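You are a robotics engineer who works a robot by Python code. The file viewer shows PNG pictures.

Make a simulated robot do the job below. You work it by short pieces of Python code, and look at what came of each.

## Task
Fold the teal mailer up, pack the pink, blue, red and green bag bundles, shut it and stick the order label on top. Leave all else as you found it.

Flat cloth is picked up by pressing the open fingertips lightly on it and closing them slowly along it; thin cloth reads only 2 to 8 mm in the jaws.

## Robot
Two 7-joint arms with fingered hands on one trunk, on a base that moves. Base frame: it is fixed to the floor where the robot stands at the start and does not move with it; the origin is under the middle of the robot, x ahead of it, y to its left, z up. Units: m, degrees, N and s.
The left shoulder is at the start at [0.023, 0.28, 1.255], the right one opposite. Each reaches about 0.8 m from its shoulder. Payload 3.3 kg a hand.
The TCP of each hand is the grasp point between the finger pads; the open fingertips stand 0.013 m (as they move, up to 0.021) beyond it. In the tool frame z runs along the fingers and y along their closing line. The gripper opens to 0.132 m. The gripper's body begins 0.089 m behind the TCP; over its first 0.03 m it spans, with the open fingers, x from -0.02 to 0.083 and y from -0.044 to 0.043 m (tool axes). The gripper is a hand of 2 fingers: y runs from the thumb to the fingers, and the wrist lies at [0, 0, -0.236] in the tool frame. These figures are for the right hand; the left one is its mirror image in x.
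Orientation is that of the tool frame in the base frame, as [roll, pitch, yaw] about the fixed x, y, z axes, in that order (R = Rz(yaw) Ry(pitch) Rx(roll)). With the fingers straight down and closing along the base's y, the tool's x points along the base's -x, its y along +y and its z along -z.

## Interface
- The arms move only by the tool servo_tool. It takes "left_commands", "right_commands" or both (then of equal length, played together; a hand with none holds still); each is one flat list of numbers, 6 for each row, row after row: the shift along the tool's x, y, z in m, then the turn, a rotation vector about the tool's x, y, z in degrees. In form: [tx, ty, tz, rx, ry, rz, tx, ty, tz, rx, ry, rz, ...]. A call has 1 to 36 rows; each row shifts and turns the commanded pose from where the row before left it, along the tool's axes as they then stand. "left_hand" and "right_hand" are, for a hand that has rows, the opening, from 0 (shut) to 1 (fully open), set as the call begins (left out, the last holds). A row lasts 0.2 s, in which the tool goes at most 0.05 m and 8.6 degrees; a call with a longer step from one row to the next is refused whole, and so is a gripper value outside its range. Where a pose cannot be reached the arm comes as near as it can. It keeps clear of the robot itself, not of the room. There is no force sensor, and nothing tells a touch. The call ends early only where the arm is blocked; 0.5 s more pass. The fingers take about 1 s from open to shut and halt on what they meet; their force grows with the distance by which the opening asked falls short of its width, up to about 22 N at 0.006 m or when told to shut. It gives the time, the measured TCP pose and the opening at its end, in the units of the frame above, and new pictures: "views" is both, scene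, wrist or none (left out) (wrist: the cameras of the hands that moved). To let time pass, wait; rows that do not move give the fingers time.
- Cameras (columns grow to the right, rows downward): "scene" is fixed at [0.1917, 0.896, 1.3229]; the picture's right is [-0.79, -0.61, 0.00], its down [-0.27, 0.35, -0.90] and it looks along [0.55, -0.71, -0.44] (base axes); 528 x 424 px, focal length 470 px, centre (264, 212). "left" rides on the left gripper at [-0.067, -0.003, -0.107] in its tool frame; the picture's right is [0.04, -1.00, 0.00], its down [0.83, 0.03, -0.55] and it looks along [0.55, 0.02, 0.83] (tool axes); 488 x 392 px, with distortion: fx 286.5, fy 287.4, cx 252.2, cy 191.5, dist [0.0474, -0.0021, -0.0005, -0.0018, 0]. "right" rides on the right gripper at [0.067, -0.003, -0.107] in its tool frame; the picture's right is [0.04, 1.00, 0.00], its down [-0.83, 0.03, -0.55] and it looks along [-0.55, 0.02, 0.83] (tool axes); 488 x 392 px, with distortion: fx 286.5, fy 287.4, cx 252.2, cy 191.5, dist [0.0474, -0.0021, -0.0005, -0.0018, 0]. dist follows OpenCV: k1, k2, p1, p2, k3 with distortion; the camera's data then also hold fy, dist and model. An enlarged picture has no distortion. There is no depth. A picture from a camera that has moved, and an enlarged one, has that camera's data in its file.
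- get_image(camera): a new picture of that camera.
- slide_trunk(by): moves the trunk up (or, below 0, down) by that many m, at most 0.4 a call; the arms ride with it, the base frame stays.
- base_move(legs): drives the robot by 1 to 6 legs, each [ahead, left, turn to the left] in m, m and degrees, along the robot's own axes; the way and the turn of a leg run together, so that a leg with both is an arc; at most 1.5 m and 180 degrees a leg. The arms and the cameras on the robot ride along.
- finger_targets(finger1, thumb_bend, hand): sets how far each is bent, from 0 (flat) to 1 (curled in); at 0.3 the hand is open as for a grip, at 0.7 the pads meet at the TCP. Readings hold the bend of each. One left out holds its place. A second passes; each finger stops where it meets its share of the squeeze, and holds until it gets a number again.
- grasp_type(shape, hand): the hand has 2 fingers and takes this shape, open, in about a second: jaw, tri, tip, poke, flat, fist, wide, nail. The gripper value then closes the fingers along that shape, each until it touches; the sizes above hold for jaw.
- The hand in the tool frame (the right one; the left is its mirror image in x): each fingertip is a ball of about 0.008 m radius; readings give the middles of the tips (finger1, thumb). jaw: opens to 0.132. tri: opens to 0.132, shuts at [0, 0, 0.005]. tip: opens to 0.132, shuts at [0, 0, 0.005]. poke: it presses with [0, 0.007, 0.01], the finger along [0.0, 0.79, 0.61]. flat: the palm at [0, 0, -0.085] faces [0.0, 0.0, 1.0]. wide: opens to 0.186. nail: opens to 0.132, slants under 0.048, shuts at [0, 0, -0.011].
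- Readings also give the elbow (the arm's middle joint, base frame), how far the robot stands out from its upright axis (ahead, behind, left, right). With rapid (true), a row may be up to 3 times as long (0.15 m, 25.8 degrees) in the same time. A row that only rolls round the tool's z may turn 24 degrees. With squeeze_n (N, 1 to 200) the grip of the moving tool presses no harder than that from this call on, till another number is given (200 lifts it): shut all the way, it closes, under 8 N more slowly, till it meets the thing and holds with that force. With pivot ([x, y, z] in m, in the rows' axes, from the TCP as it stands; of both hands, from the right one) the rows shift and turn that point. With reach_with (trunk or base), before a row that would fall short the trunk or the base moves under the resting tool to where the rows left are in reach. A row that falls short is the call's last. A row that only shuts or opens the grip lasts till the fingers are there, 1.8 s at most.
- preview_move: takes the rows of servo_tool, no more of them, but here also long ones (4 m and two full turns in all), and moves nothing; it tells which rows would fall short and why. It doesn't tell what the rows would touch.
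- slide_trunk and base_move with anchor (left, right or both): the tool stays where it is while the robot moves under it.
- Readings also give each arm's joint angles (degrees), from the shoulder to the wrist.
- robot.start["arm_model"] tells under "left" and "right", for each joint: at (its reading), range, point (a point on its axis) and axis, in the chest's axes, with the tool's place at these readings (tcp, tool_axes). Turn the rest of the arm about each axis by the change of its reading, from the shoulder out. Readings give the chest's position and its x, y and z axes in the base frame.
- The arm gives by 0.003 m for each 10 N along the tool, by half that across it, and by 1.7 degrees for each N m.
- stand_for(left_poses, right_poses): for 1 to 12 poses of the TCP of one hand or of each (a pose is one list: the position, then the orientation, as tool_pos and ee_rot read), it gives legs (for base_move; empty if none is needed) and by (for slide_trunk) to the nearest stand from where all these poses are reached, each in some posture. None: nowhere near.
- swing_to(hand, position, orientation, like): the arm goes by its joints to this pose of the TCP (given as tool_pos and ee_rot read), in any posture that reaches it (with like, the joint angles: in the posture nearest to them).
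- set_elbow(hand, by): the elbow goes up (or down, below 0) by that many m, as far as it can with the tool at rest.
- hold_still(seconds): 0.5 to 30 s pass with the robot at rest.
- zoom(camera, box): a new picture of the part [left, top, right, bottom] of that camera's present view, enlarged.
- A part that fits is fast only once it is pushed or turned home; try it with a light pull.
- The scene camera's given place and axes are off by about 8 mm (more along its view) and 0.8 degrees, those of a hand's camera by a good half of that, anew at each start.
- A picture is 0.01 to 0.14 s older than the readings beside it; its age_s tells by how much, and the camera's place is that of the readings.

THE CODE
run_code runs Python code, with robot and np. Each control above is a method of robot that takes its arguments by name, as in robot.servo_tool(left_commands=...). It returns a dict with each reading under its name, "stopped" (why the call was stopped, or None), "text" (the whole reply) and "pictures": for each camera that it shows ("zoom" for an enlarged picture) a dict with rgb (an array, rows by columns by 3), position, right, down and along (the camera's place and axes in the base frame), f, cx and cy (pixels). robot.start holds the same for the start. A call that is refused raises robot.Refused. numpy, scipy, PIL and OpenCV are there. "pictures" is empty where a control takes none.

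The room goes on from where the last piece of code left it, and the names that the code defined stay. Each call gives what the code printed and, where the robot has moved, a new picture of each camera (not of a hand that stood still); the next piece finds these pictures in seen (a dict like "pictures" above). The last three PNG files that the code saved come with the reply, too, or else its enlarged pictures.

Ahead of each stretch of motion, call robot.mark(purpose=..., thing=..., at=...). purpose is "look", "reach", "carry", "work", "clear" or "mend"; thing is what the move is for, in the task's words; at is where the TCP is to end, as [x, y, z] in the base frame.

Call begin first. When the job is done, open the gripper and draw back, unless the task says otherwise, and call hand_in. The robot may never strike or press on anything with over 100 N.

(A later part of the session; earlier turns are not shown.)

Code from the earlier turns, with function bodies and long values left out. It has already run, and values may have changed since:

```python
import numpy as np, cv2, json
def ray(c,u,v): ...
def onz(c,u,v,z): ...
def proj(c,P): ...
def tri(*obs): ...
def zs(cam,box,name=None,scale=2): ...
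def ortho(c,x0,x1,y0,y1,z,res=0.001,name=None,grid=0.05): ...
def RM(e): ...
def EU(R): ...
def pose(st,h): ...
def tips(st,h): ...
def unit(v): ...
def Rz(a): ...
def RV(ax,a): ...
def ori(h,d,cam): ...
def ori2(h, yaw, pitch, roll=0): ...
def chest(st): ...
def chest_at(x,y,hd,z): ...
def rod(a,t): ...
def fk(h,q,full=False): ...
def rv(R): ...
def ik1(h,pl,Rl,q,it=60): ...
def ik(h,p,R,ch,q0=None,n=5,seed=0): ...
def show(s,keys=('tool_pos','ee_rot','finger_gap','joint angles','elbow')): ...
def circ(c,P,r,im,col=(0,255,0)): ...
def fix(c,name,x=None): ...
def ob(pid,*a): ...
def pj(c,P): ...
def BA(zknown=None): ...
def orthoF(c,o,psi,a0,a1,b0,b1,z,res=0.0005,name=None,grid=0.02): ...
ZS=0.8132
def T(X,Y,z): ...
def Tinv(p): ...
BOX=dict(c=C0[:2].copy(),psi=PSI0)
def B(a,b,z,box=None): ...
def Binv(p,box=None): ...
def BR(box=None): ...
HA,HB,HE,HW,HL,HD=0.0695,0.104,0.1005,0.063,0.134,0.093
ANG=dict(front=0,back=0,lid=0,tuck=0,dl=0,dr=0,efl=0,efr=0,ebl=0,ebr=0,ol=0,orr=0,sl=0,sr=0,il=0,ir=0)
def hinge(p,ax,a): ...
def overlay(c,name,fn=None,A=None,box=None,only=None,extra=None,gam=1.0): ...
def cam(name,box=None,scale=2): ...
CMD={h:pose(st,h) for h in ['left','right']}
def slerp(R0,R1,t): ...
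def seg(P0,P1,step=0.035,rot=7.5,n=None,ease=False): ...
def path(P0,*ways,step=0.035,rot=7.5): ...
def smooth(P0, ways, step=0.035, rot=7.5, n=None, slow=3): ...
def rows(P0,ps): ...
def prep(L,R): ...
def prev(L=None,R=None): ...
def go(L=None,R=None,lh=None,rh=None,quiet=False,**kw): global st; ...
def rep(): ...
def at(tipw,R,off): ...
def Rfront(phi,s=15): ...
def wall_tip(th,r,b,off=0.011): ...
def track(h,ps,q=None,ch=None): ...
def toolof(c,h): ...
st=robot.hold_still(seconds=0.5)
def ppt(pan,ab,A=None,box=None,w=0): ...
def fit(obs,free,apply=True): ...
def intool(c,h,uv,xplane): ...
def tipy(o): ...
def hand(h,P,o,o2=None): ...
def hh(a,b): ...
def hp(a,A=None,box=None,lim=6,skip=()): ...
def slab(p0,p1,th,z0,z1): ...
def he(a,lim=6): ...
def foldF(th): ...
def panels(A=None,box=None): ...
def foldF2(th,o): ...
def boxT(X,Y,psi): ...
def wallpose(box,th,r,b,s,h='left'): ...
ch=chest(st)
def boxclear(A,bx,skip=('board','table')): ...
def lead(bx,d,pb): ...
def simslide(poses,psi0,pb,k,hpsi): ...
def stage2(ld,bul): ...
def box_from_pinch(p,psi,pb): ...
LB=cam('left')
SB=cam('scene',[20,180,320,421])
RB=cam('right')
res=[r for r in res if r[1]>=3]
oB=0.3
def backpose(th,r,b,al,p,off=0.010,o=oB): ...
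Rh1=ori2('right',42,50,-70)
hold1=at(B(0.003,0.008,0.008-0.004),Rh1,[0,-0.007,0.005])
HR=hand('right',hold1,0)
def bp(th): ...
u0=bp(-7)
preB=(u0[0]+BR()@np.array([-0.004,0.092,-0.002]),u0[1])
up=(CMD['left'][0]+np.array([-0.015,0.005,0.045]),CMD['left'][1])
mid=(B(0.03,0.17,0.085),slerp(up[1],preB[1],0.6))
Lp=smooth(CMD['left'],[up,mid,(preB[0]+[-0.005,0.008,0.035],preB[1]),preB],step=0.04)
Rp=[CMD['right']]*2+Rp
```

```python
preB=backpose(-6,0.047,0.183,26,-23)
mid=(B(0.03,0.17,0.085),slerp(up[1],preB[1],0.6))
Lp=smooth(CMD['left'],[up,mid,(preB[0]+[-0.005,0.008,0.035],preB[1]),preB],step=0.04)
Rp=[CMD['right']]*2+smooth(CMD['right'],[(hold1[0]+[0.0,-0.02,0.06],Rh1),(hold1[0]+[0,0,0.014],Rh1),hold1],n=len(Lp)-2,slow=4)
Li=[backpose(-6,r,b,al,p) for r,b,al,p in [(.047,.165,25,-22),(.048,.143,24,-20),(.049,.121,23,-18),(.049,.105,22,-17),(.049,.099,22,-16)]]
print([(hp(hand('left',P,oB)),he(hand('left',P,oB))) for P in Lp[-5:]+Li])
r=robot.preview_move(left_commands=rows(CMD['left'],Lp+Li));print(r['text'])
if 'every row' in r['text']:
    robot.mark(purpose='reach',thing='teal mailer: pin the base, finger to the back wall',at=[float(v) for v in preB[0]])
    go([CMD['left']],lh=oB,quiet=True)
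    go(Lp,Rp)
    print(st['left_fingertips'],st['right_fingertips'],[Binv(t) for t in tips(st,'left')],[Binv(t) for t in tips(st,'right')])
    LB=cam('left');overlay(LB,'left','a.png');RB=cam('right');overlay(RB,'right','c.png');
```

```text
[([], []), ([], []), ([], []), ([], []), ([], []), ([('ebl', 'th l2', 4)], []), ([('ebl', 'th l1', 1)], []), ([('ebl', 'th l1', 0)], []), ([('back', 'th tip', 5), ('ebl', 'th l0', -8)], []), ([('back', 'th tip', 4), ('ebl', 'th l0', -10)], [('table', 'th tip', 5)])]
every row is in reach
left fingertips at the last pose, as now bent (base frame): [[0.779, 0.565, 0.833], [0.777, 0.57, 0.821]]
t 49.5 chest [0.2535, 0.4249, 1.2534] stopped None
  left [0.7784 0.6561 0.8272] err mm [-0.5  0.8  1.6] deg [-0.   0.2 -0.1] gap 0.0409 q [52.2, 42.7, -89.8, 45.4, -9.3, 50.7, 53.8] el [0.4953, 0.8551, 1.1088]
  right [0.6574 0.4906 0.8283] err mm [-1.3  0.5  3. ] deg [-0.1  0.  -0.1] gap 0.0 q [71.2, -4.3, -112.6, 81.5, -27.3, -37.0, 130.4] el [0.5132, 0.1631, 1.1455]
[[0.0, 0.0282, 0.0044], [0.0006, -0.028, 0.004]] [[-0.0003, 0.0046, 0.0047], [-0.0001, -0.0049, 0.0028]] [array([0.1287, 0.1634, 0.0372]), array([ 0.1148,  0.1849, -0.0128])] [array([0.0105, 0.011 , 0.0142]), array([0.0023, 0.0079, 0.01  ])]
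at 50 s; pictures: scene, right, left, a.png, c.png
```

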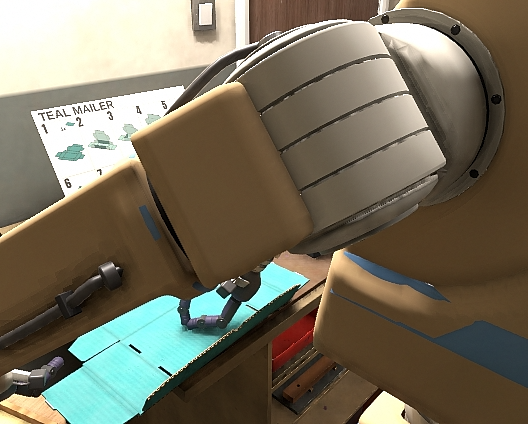

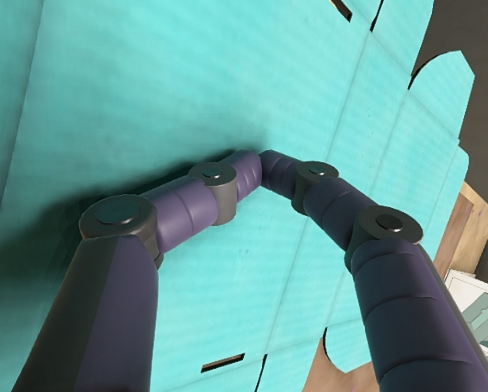

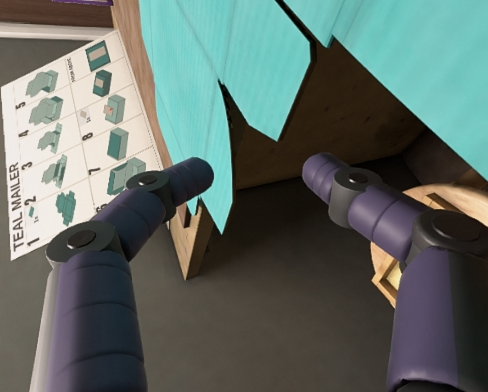

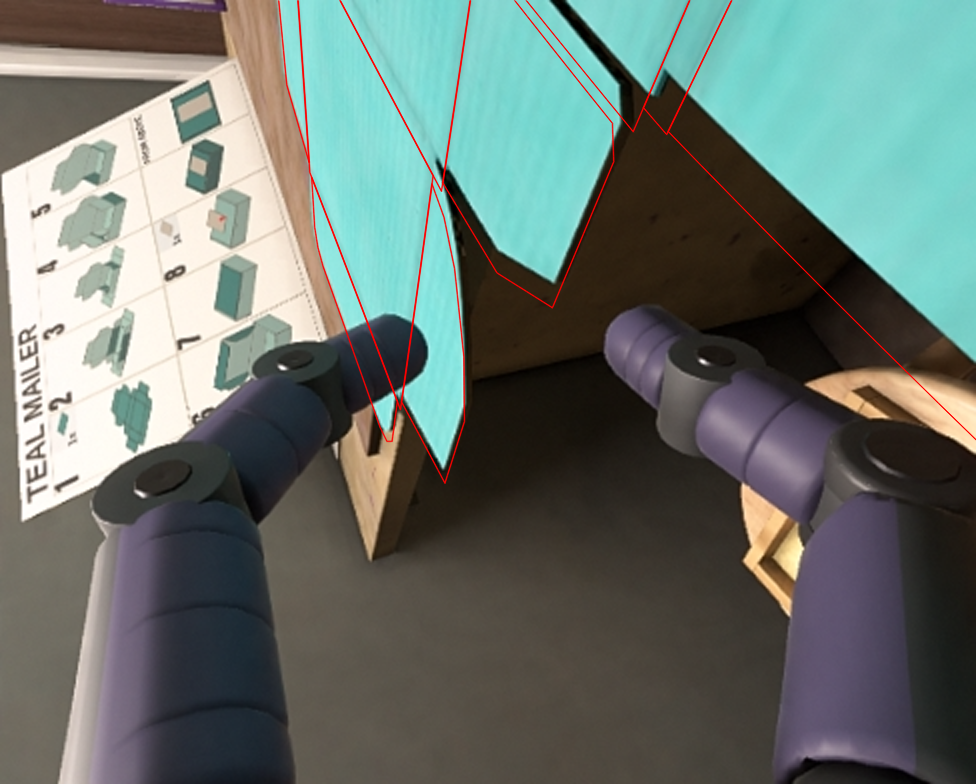

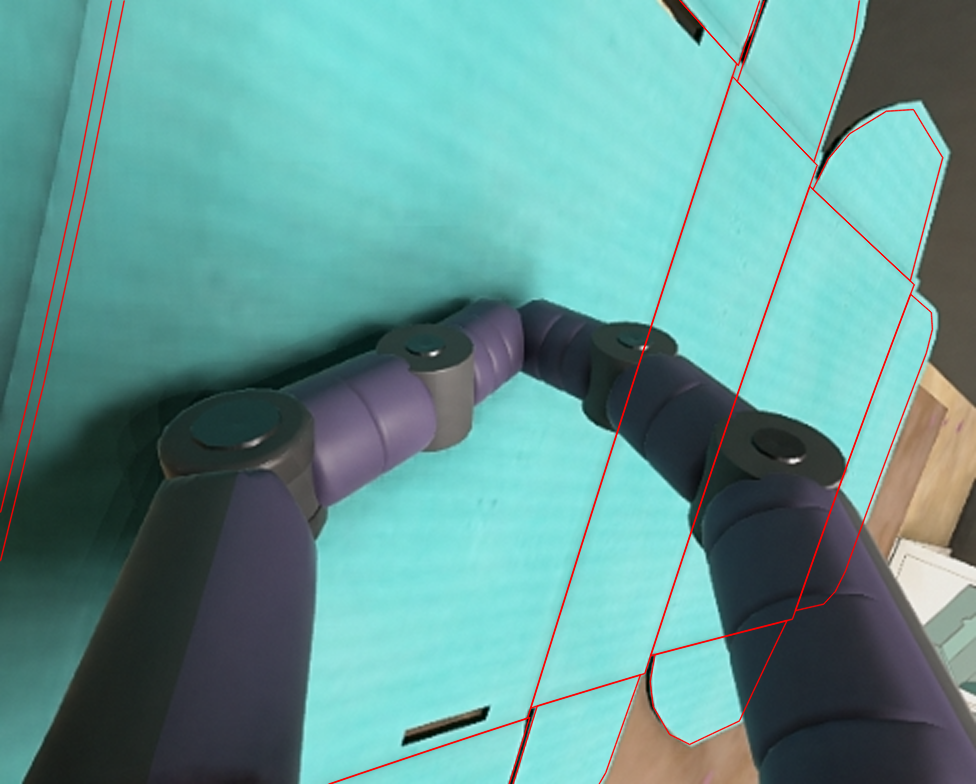

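```python
SB=cam('scene',[20,231,260,424])
fit([('right',RB,(741,65),'base',(.071,.1024)),('right',RB,(532,708),'base',(.071,-.1024)),('right',RB,(818,177),'back',(.1335,.095)),('right',RB,(652,656),'back',(.1335,-.095)),('right',RB,(950,151),'dl',(.242,.147)),('right',RB,(921,101),'dl',(.193,.147)),
('left',LB,(555,282),'ebl',(.114,.166)),('left',LB,(446,467),'dl',(.242,.147)),('left',LB,(438,160),'back',(.1335,.095)),('left',LB,(655,95),'ol',(.0705,.1685))],['x','y','psi','dz'],apply=False)
fit([('right',RB,(741,65),'base',(.071,.1024)),('right',RB,(532,708),'base',(.071,-.1024)),('right',RB,(818,177),'back',(.1335,.095)),('right',RB,(652,656),'back',(.1335,-.095)),('right',RB,(950,151),'dl',(.242,.147)),('right',RB,(921,101),'dl',(.193,.147)),
('left',LB,(555,282),'ebl',(.114,.166)),('left',LB,(446,467),'dl',(.242,.147)),('left',LB,(438,160),'back',(.1335,.095)),('left',LB,(655,95),'ol',(.0705,.1685))],['x','y','psi'])
overlay(SB,'scene','a.png');
Li=[backpose(-6,r,b,al,p) for r,b,al,p in [(.047,.165,25,-22),(.048,.143,24,-20),(.049,.121,23,-18),(.049,.105,22,-17),(.049,.099,22,-16)]]
Lu=[bp(th) for th in [-2,3,8,13,19,26,33,40,47,54,61,68,75,82,89,96,102,108,112,114]]
print([he(hand('left',P,oB)) for P in Li[-2:]+Lu[:5]]);prev(Li+Lu)
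```

```text
delta {'x': np.float64(-3.6), 'y': np.float64(-1.4), 'psi': np.float64(0.8), 'dz': np.float64(2.2)} res mm [-1.8 -0.3 -0.1  4.7 -1.8 -0.8 -0.3  3.7 -1.8 -1.4 -2.1 -0.6 -0.9  2.  -1.2  6.4 -2.5  2.7 -3.   0.6]
{'c': array([0.6489, 0.4813]), 'psi': np.float64(-1.1626889606845436)} [ 0.065  -0.0734  0.    ] {'front': 64.0, 'dz': 2.2}
delta {'x': np.float64(-2.0), 'y': np.float64(-1.6), 'psi': np.float64(1.0)} res mm [-3.7  0.8 -0.3  2.3 -3.9 -0.6 -1.   1.4 -4.8 -1.5 -5.  -0.2  0.9  2.6  1.   6.9 -0.3  4.  -1.4  1.7]
{'c': array([0.6504, 0.4812]), 'psi': np.float64(-0.9758633941349026)} [ 0.0665 -0.0734  0.    ] {'front': 64.0}
[[], [('table', 'th tip', 5)], [('table', 'th tip', 3)], [('table', 'th tip', 4)], [('table', 'th tip', 4)], [], []]
25 rows | every row is in reach
left fingertips at the last pose, as now bent (base frame): [[0.663, 0.553, 0.835], [0.709, 0.564, 0.864]]
at 50 s; pictures: scene, a.png
```

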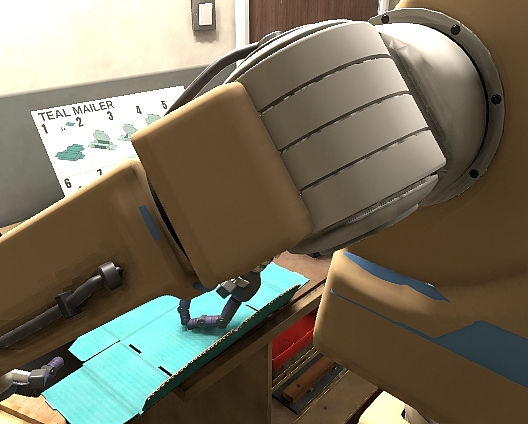

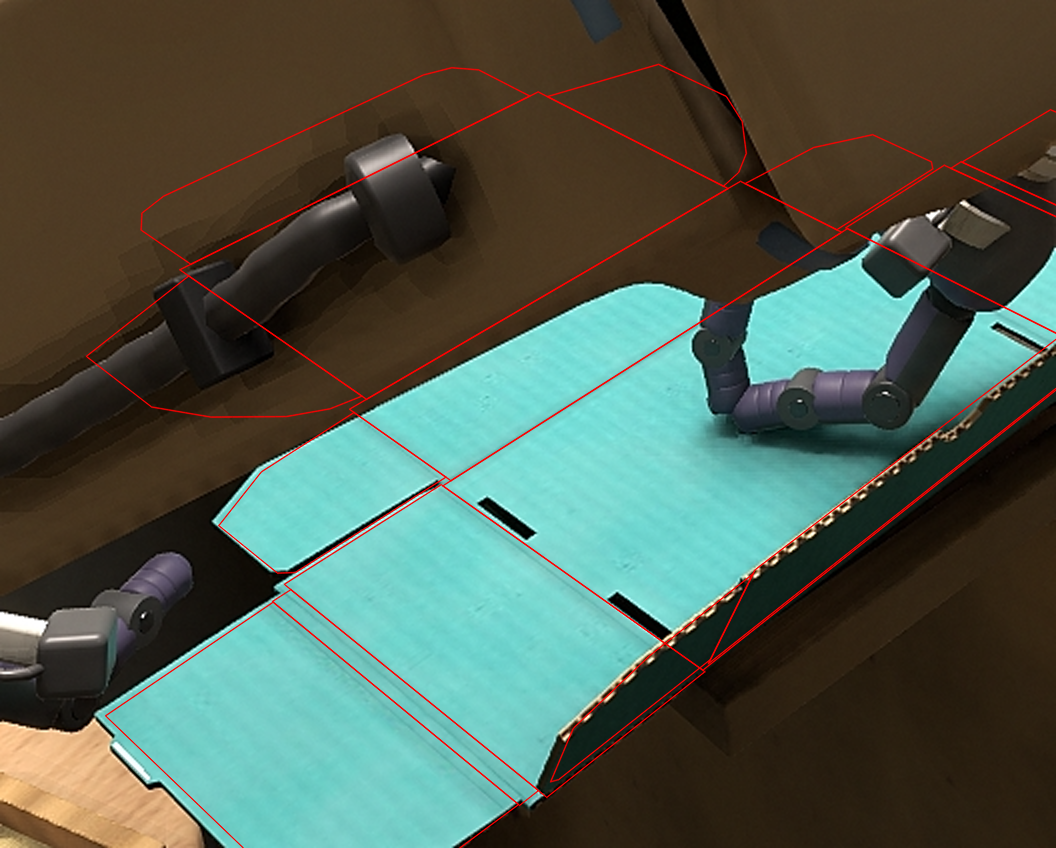

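```python
BOX['c']=BOX['c']+[0,0.0015]
Li=[backpose(-6,r,b,al,p) for r,b,al,p in [(.047,.165,25,-22),(.048,.143,24,-20),(.049,.121,23,-18),(.049,.105,22,-17),(.049,.099,22,-16)]]
Lu=[bp(th) for th in [-2,3,8,13,19,26,33,40,47,52]]
robot.mark(purpose='work',thing='teal mailer: fold the back wall up',at=[float(v) for v in Lu[-1][0]])
go(Li+Lu,[(CMD['right'][0]+[0,0,-0.0015],CMD['right'][1])])
A=dict(ANG,back=52)
LB=cam('left');overlay(LB,'left','a.png',A);RB=cam('right');overlay(RB,'right','c.png',A);SB=cam('scene',[20,231,260,424]);overlay(SB,'scene','b.png',A);
```

```text
t 53.0 chest [0.2534, 0.4246, 1.2534] stopped None
  left [0.7407 0.5616 0.8638] err mm [ 2.   0.4 -1.3] deg [-0.   0.3  0.3] gap 0.0403 q [62.3, 39.5, -110.5, 56.3, 9.6, 52.0, 7.2] el [0.5215, 0.8438, 1.1323]
  right [0.6555 0.49   0.8312] err mm [-3.2 -0.1  7.4] deg [ 0.1 -0.1 -0.2] gap 0.0 q [71.4, -4.2, -112.4, 82.2, -27.6, -37.5, 130.6] el [0.5143, 0.1609, 1.1502]
at 53 s; pictures: scene, left, a.png, c.png, b.png
```

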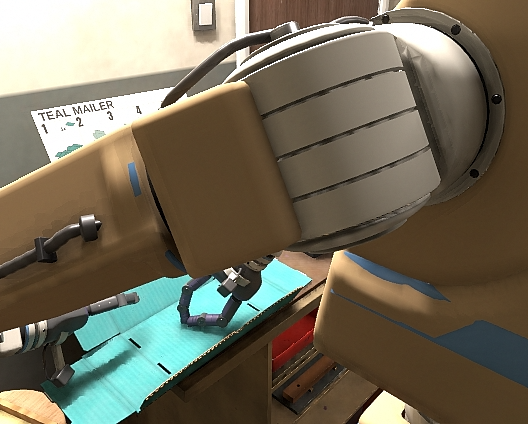

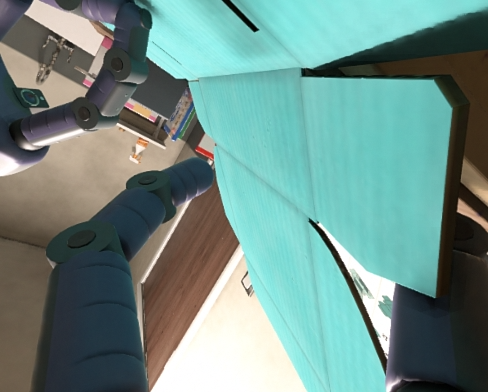

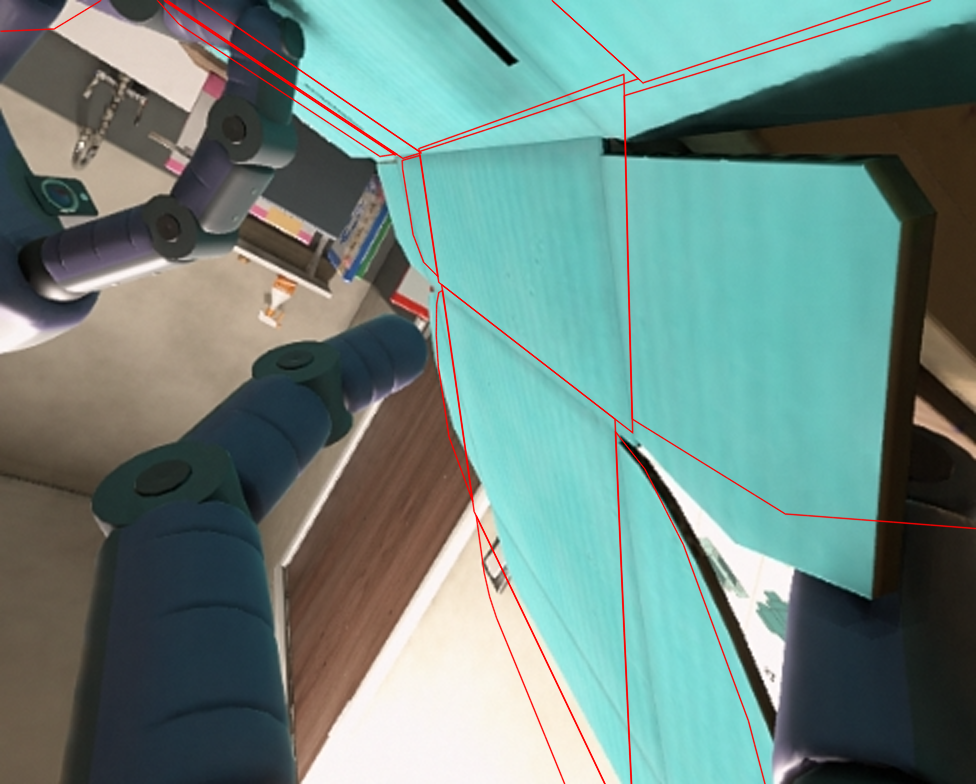

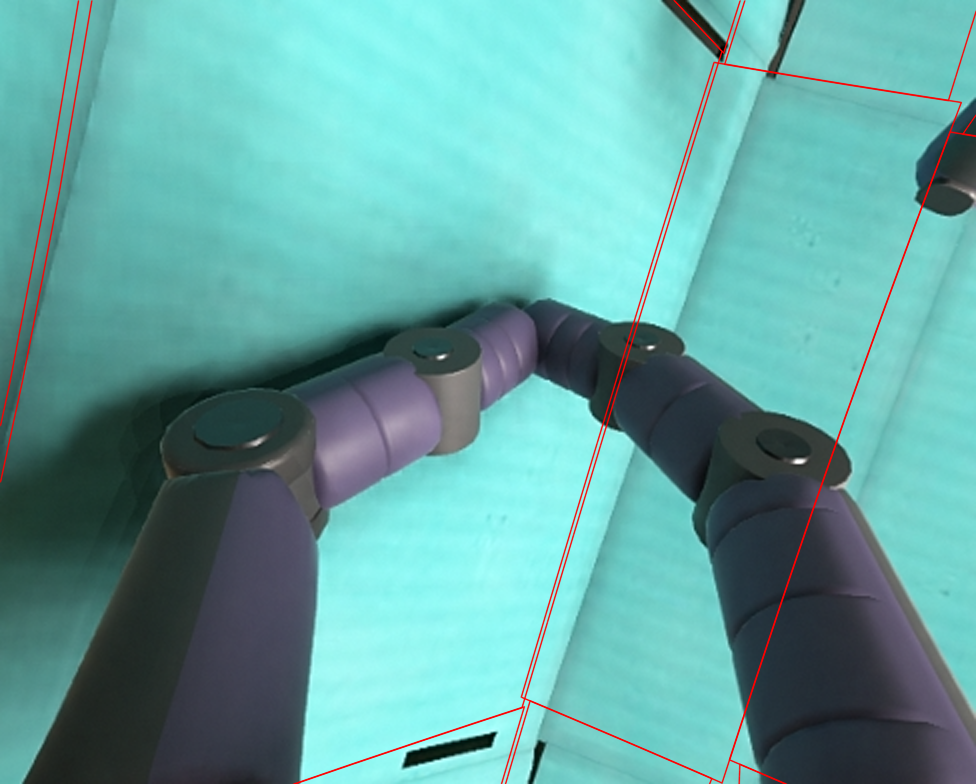

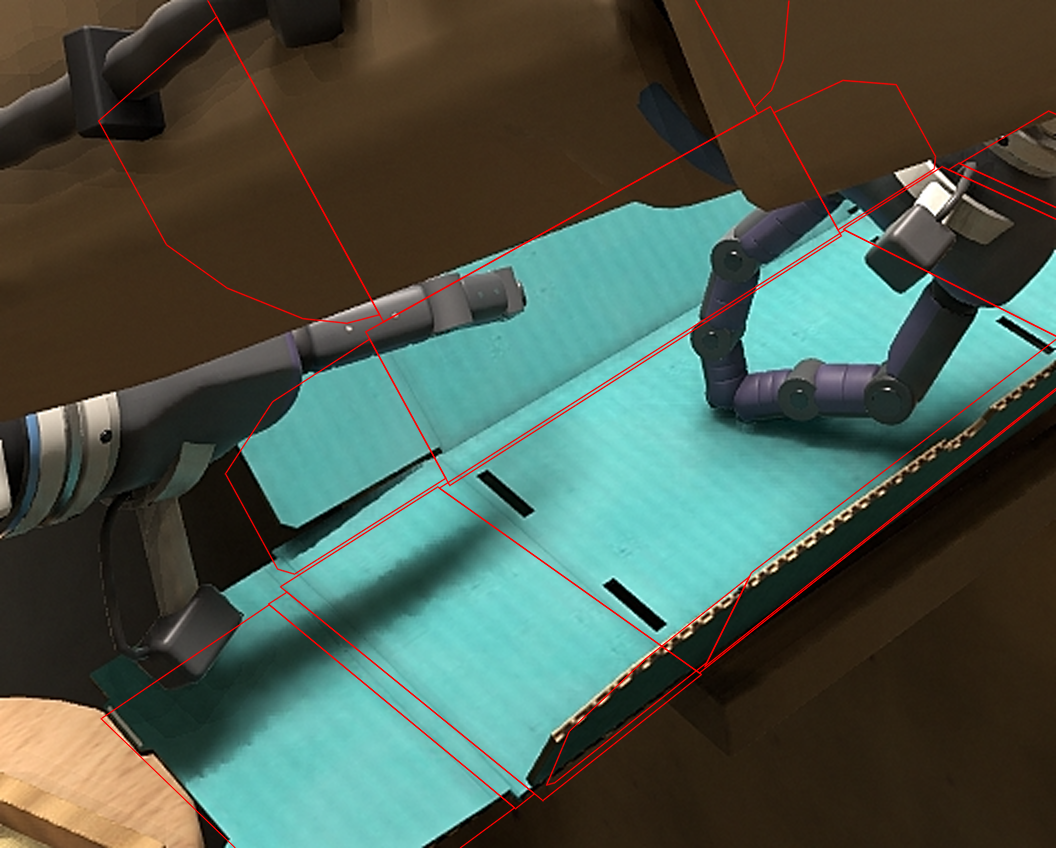

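```python
ANG.update(back=45,tilt=-4,ebl=5,lid=-3)
obs=[('right',RB,(771,77),'base',(.071,.1024)),('right',RB,(541,743),'base',(.071,-.1024)),('right',RB,(495,733),'base',(.051,-.0955)),('right',RB,(408,752),'base',(.022,-.0955)),
('left',LB,(873,599),'ebl',(.114,.166)),('left',LB,(620,441),'back',(.1335,.095)),('left',LB,(604,153),'back',(.0725,.1015)),('left',LB,(512,64),'base',(.022,.0975)),('left',LB,(442,285),'back',(.1335,-.098)),
('scene',SB,(483,472),'base',(.051,.0975)),('scene',SB,(660,627),'base',(-.051,.0975)),('scene',SB,(91,676),'il',(.063,.2355)),('scene',SB,(1000,318),'base',(-.022,-.0975)),('scene',SB,(555,737),'efl',(-.114,.166,-.0015)),('scene',SB,(281,523),'ebl',(.077,.166))]
fit(obs,['x','y','psi','tilt','roll','back','ebl','front'])
M=panels()['back'][0];print('tip in wall',[(t-M[:3,3])@M[:3,:3]-[HA,0,0] for t in tips(st,'left')],st['left_fingertips'],st['right_fingertips'])
overlay(LB,'left','a.png');overlay(SB,'scene','b.png');
```

```text
delta {'x': np.float64(1.7), 'y': np.float64(-1.5), 'psi': np.float64(-2.3), 'tilt': np.float64(-0.0), 'roll': np.float64(-0.3), 'back': np.float64(-5.1), 'ebl': np.float64(5.7), 'front': np.float64(-0.8)} res mm [ -4.4   0.8  -0.9  -0.7  -0.2  -0.6  -0.7  -0.2   0.9   3.5   3.9   2.    1.    3.5 -26.9 -23.6  -1.2   4.9  -0.3  -0.4   1.4  -0.8  -0.4   0.
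   0.4  -2.5   0.1  -0.1   0.7  -1.2]
{'c': array([0.6521, 0.4812]), 'psi': np.float64(-3.2954535951241795)} [ 0.0682 -0.0732  0.    ] {'front': 63.2, 'back': 39.9, 'lid': -3.0, 'ebl': 10.7, 'tilt': -4.0, 'roll': -0.3}
tip in wall [array([0.034 , 0.0715, 0.0431]), array([ 0.0452,  0.0909, -0.0084])] [[0.0, 0.0282, 0.0044], [0.0006, -0.028, 0.004]] [[0.0003, 0.0065, 0.0058], [-0.0002, -0.003, 0.0003]]
at 53 s; pictures: a.png, b.png
```

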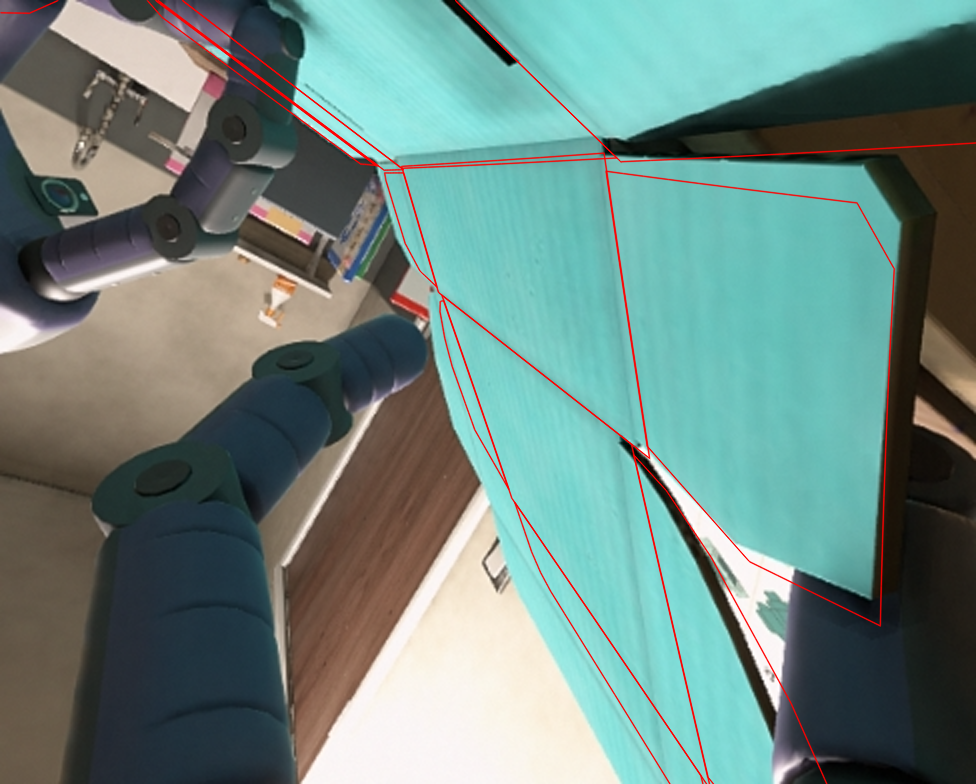

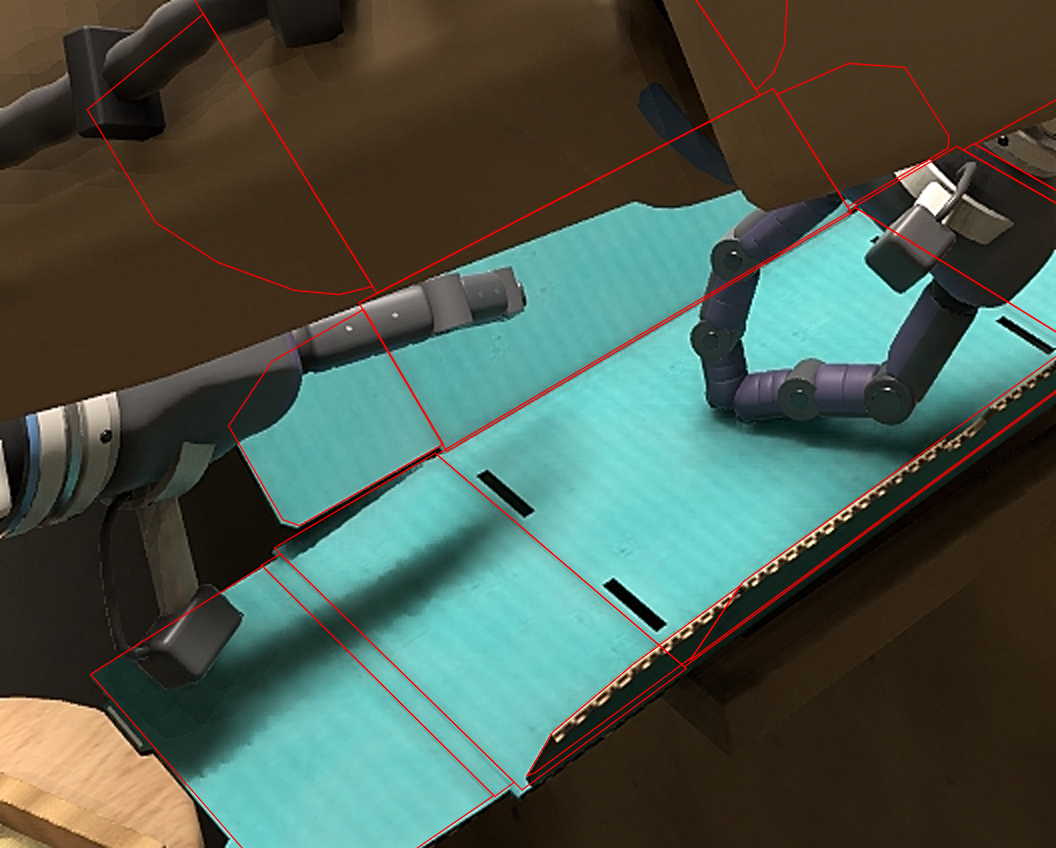

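```python
def bp2(th): return backpose(th,np.interp(th,[52,70,115],[.051,.046,.045]),0.088,np.interp(th,[0,90],[22,16]),np.interp(th,[0,20,70,115],[-16,-7,24,32]))
Lu=[bp2(th) for th in [57,63,70,77,84,91,98,104,110,114,116]]
HR=hand('right',pose(st,'right'),0)
for th,P in zip([57,63,70,77,84,91,98,104,110,114,116][::2],Lu[::2]):
    A=dict(ANG,back=th,tilt=0,roll=0,ebl=0,lid=0);print(th,hp(hand('left',P,oB),A,lim=12,skip=('back','lid')),hp(HR,A,lim=12,skip=('base',)))
go(Lu)
A=dict(ANG,back=114,tilt=0,roll=0,ebl=0,lid=0)
LB=cam('left');overlay(LB,'left','a.png',A);RB=cam('right');overlay(RB,'right','c.png',A);SB=cam('scene',[20,231,260,424]);overlay(SB,'scene','b.png',A);
```

```text
57 [('dl', 'th l2', 7), ('ebl', 'th l2', 0)] []
70 [('dl', 'th l1', 7), ('ebl', 'th l2', 1)] []
84 [('dl', 'th l1', 7), ('ebl', 'th l2', 1)] []
98 [('dl', 'th l1', 7), ('ebl', 'th l2', 2), ('il', 'cam', 12)] []
110 [('dl', 'th l1', 7), ('ebl', 'th l2', 2), ('il', 'cam', 5)] []
116 [('base', 'f1 tip', 7), ('dl', 'th l1', 7), ('ebl', 'th l2', 2), ('ol', 'f1 l1', 10), ('il', 'cam', 1)] [('lid', 'f1 l0', 5)]
t 55.9 chest [0.2534, 0.4233, 1.2565] stopped None
  left [0.6895 0.5661 0.8455] err mm [-1.1  0.5  0.7] deg [-0.2  0.2 -0.1] gap 0.0405 q [60.6, 50.4, -124.0, 86.9, 29.4, 16.3, -60.6] el [0.4859, 0.893, 1.1379]
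  right [0.6571 0.4904 0.8271] err mm [-1.6  0.3  3.3] deg [-0.   0.  -0.1] gap 0.0 q [70.9, -4.4, -112.9, 81.1, -26.9, -36.9, 130.1] el [0.5133, 0.1612, 1.1471]
at 56 s; pictures: scene, right, left, a.png, c.png, b.png
```

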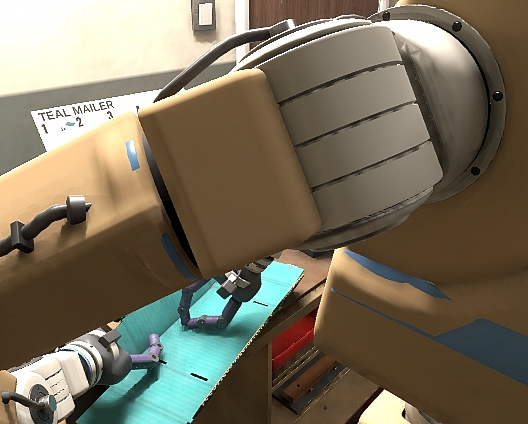

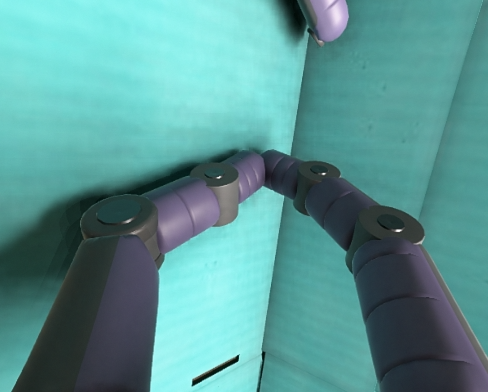

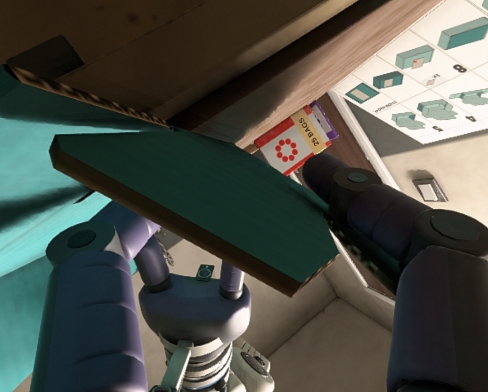

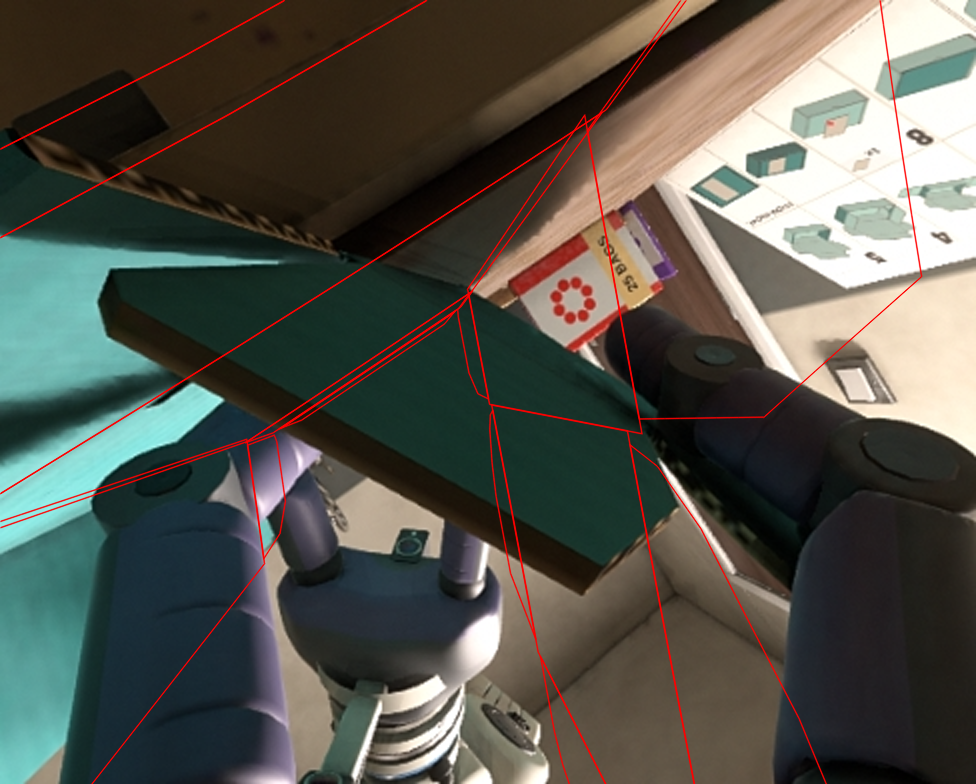

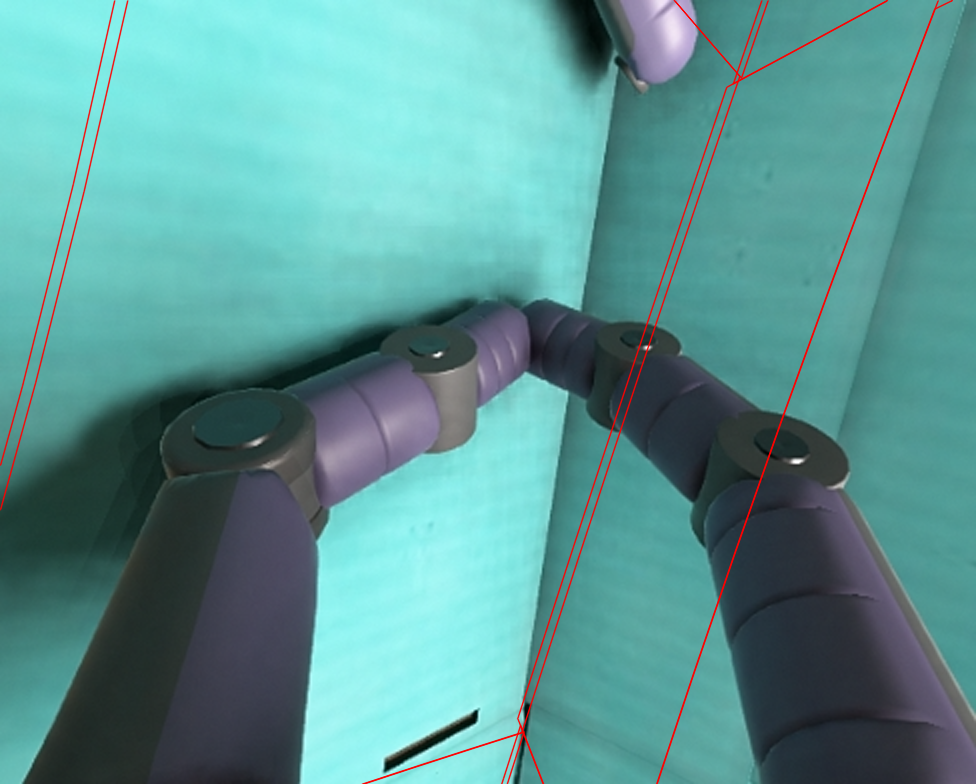

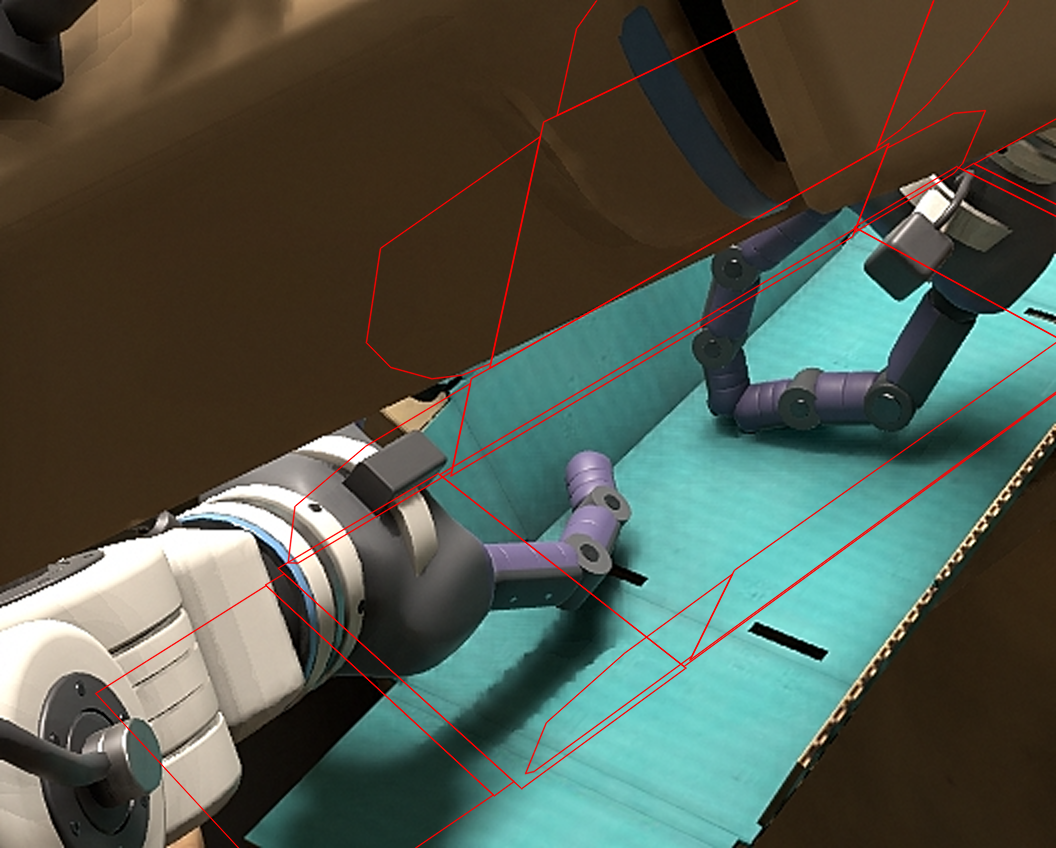

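```python
ANG.update(back=70,tilt=0,roll=0,ebl=10,lid=0);BOX['psi']=18
obs=[('right',RB,(528,704),'base',(.0705,-.1024)),('right',RB,(478,709),'base',(.051,-.0955)),('right',RB,(386,760),'base',(.022,-.0955)),
('left',LB,(580,592),'ebl',(.114,.166)),('left',LB,(345,255),'base',(.071,.1024,-.0015)),('left',LB,(8,130),'ol',(.0705,.1685)),
('scene',SB,(645,581),'base',(.022,.0975)),('scene',SB,(753,627),'base',(-.022,.0975)),('scene',SB,(824,656),'base',(-.051,.0975)),('scene',SB,(245,838),'il',(.063,.2355)),('scene',SB,(1026,311),'base',(-.022,-.0975)),('scene',SB,(800,765),'efl',(-.114,.166,-.0015)),('scene',SB,(850,238),'base',(.071,-.1024)),('scene',SB,(462,377),'back',(.1335,.095))]
fit(obs,['x','y','psi','back','ebl','front'])
M=panels()['back'][0];print('tip in wall',[(t-M[:3,3])@M[:3,:3]-[HA,0,0] for t in tips(st,'left')],[Binv(t) for t in tips(st,'right')])
print([np.round(Tinv(B(a,b,0)),3) for a,b in [(-HA,HB),(-HA,-HB),(HA,HB),(HA,-HB)]])
overlay(LB,'left','a.png');overlay(SB,'scene','b.png');overlay(RB,'right','c.png');
```

```text
delta {'x': np.float64(-27.7), 'y': np.float64(-9.8), 'psi': np.float64(-7.0), 'back': np.float64(-5.0), 'ebl': np.float64(-5.4), 'front': np.float64(0.3)} res mm [-0.8 -0.7 -0.3  0.2 -0.5 -0.4  1.7  0.7  3.1  0.1  4.5  4.3  0.1  0.4 -0.3 -0.5  0.6 -0.2 -0.1  0.8  0.6 -1.7  0.  -0.1 -3.8  1.4  0.2  1.8]
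{'c': array([0.6244, 0.4714]), 'psi': np.float64(11.044978121458684)} [ 0.0416 -0.0856  0.    ] {'front': 63.6, 'back': 65.0, 'ebl': 4.6}
tip in wall [array([0.0111, 0.0768, 0.0151]), array([ 0.0588,  0.0763, -0.0146])] [array([0.0421, 0.0146, 0.013 ]), array([0.0341, 0.0126, 0.0094])]
[array([-0.055, -0.006,  0.813]), array([ 0.005, -0.205,  0.813]), array([0.078, 0.034, 0.813]), array([ 0.138, -0.165,  0.813])]
at 56 s; pictures: a.png, b.png, c.png
```

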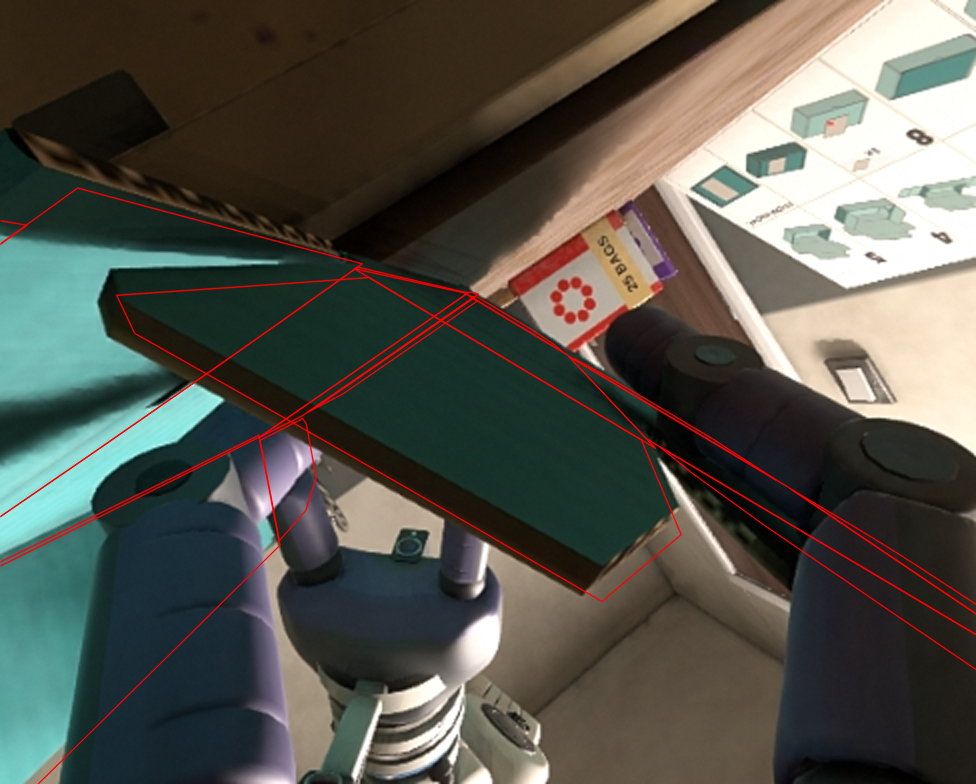

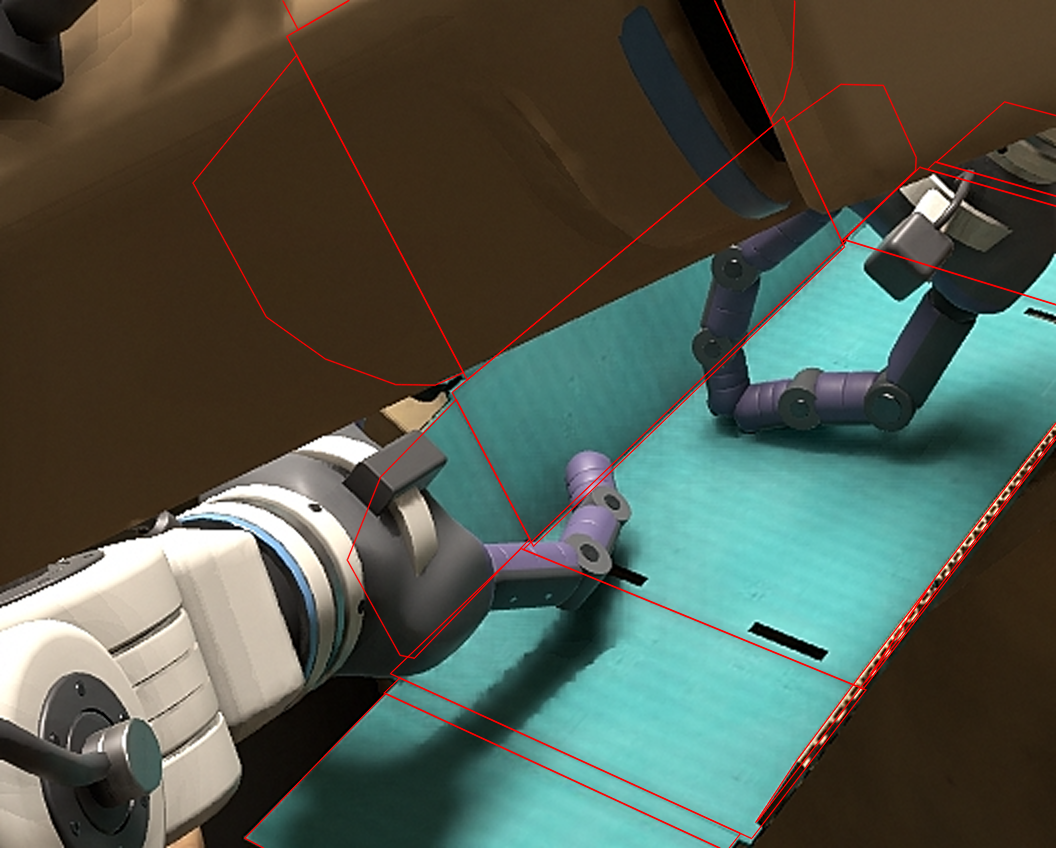

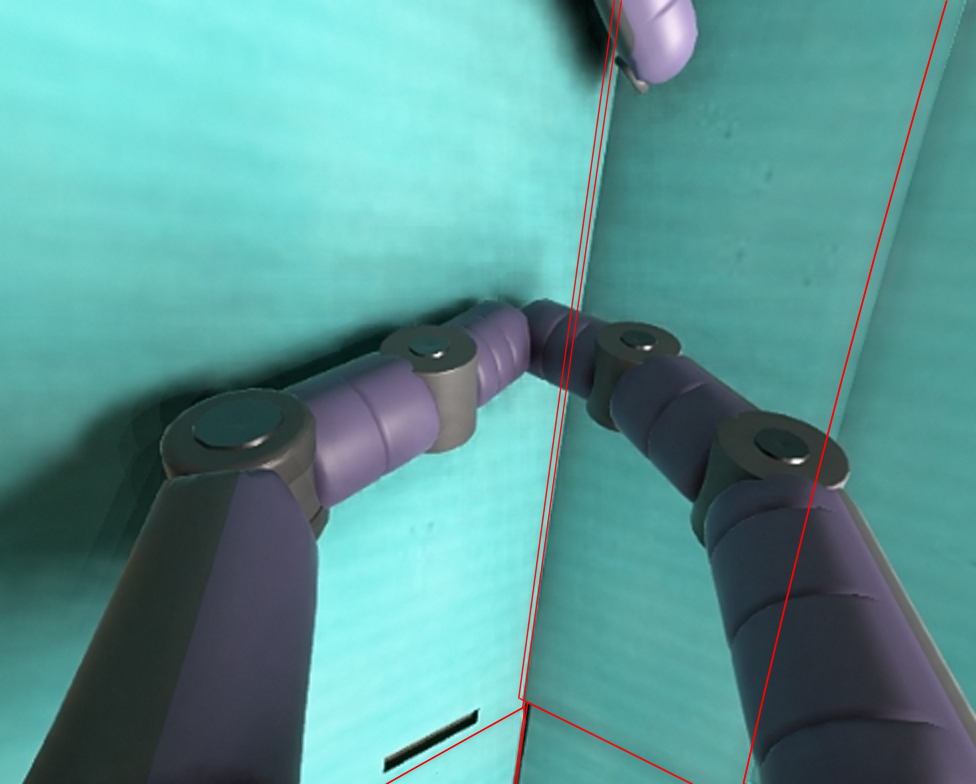

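```python
Rend=backpose(102,0.05,0.08,14,36)[1];R0_=CMD['left'][1];tipL=[0,-0.028,0.0045]
def bp3(th):
    t=np.radians(th);r=np.interp(th,[65,85,102],[.058,.053,.050]);off=np.interp(th,[65,80],[.0135,.011]);f=np.clip((th-65)/37,0,1)
    return at(B(HA+r*np.cos(t)+off*np.sin(t),0.0763+0.003*f,r*np.sin(t)-off*np.cos(t)),slerp(R0_,Rend,f),tipL)
print(bp3(65)[0]-CMD['left'][0])
HR=hand('right',pose(st,'right'),0)
ths=[70,76,82,88,94,99,102]
for th in ths:
    A=dict(ANG,back=th);a=hand('left',bp3(th),oB);print(th,hh(a,HR),hp(a,A,lim=10),he(a),hp(HR,A,lim=15,skip=('base',)))
Lu=[bp3(th) for th in ths];prev(Lu)
```

```text
[-0.0016  0.0006  0.0018]
70 (46, 'f1 tip', 'f1 tip') [('back', 'th l2', 1), ('lid', 'th l2', -1), ('dl', 'th l0', -8), ('ebl', 'th l1', 5)] [] []
76 (45, 'f1 tip', 'f1 tip') [('back', 'th l2', 0), ('lid', 'th l2', -1), ('dl', 'th l0', -8), ('ebl', 'th l1', 4)] [] []
82 (45, 'f1 tip', 'f1 tip') [('back', 'th l2', 0), ('lid', 'th l2', 0), ('dl', 'th l0', -7), ('ebl', 'th l1', 4)] [] []
88 (45, 'f1 tip', 'f1 l2') [('back', 'th l2', 1), ('lid', 'th l2', 1), ('dl', 'th l0', -5), ('ebl', 'th l2', 4)] [] []
94 (46, 'f1 tip', 'f1 l2') [('back', 'th tip', 2), ('lid', 'th l2', 2), ('dl', 'th l0', -5), ('ebl', 'th l2', 5)] [] [('back', 'f1 l1', 10), ('lid', 'f1 l0', 9)]
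99 (47, 'f1 tip', 'f1 l2') [('back', 'th tip', 2), ('lid', 'th l2', 3), ('dl', 'th l0', -4), ('ebl', 'th l2', 5)] [] [('back', 'f1 l1', 5), ('lid', 'f1 l0', 2)]
102 (48, 'f1 tip', 'f1 l2') [('back', 'th tip', 2), ('lid', 'th l2', 4), ('dl', 'th l0', -4), ('ebl', 'th l2', 6)] [] [('back', 'f1 l1', 1), ('lid', 'f1 l0', -2)]
7 rows | every row is in reach
left fingertips at the last pose, as now bent (base frame): [[0.628, 0.544, 0.846], [0.677, 0.563, 0.865]]
at 56 s; pictures: scene
```

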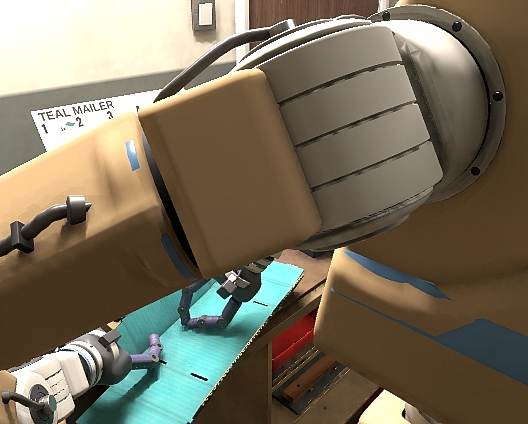

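```python
Rend=backpose(102,0.05,0.08,12,29)[1]
ths=[69,75,81,87,93,98,102,104]
Lu=[bp3(th) for th in ths];print(hp(hand('left',Lu[-1],oB),dict(ANG,back=102),lim=10))
p,R=CMD['right']
robot.mark(purpose='work',thing='teal mailer: fold the back wall up',at=[float(v) for v in Lu[-1][0]])
go([CMD['left']]*2+Lu,[(p+[0,0,-0.003],R),(p+[0.001,0,-0.006],R)])
A=dict(ANG,back=100)
LB=cam('left');overlay(LB,'left','a.png',A);RB=cam('right');overlay(RB,'right','c.png',A);SB=cam('scene',[60,231,300,424]);overlay(SB,'scene','b.png',A);print(st['right_fingertips'],st['left_fingertips'])
```

```text
[('back', 'th tip', 0), ('lid', 'th l2', 3), ('dl', 'th l0', 3), ('ebl', 'th l2', 4)]
t 58.4 chest [0.2534, 0.4241, 1.2543] stopped None
  left [0.6496 0.5565 0.8616] err mm [0.6 0.1 3.4] deg [-0.1  0.  -0. ] gap 0.0405 q [59.5, 57.3, -120.3, 105.6, 23.1, 1.0, -52.3] el [0.4641, 0.9152, 1.1526]
  right [0.6563 0.4907 0.8255] err mm [-3.4  0.6  7.7] deg [ 0.2 -0.1 -0.1] gap 0.0 q [70.6, -4.6, -113.0, 80.4, -26.3, -36.6, 129.5] el [0.5127, 0.1638, 1.1468]
[[0.0005, 0.0058, 0.0059], [-0.0001, -0.0031, 0.0027]] [[0.0, 0.0282, 0.0044], [-0.0004, -0.0289, 0.0047]]
at 58 s; pictures: scene, left, a.png, c.png, b.png
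```

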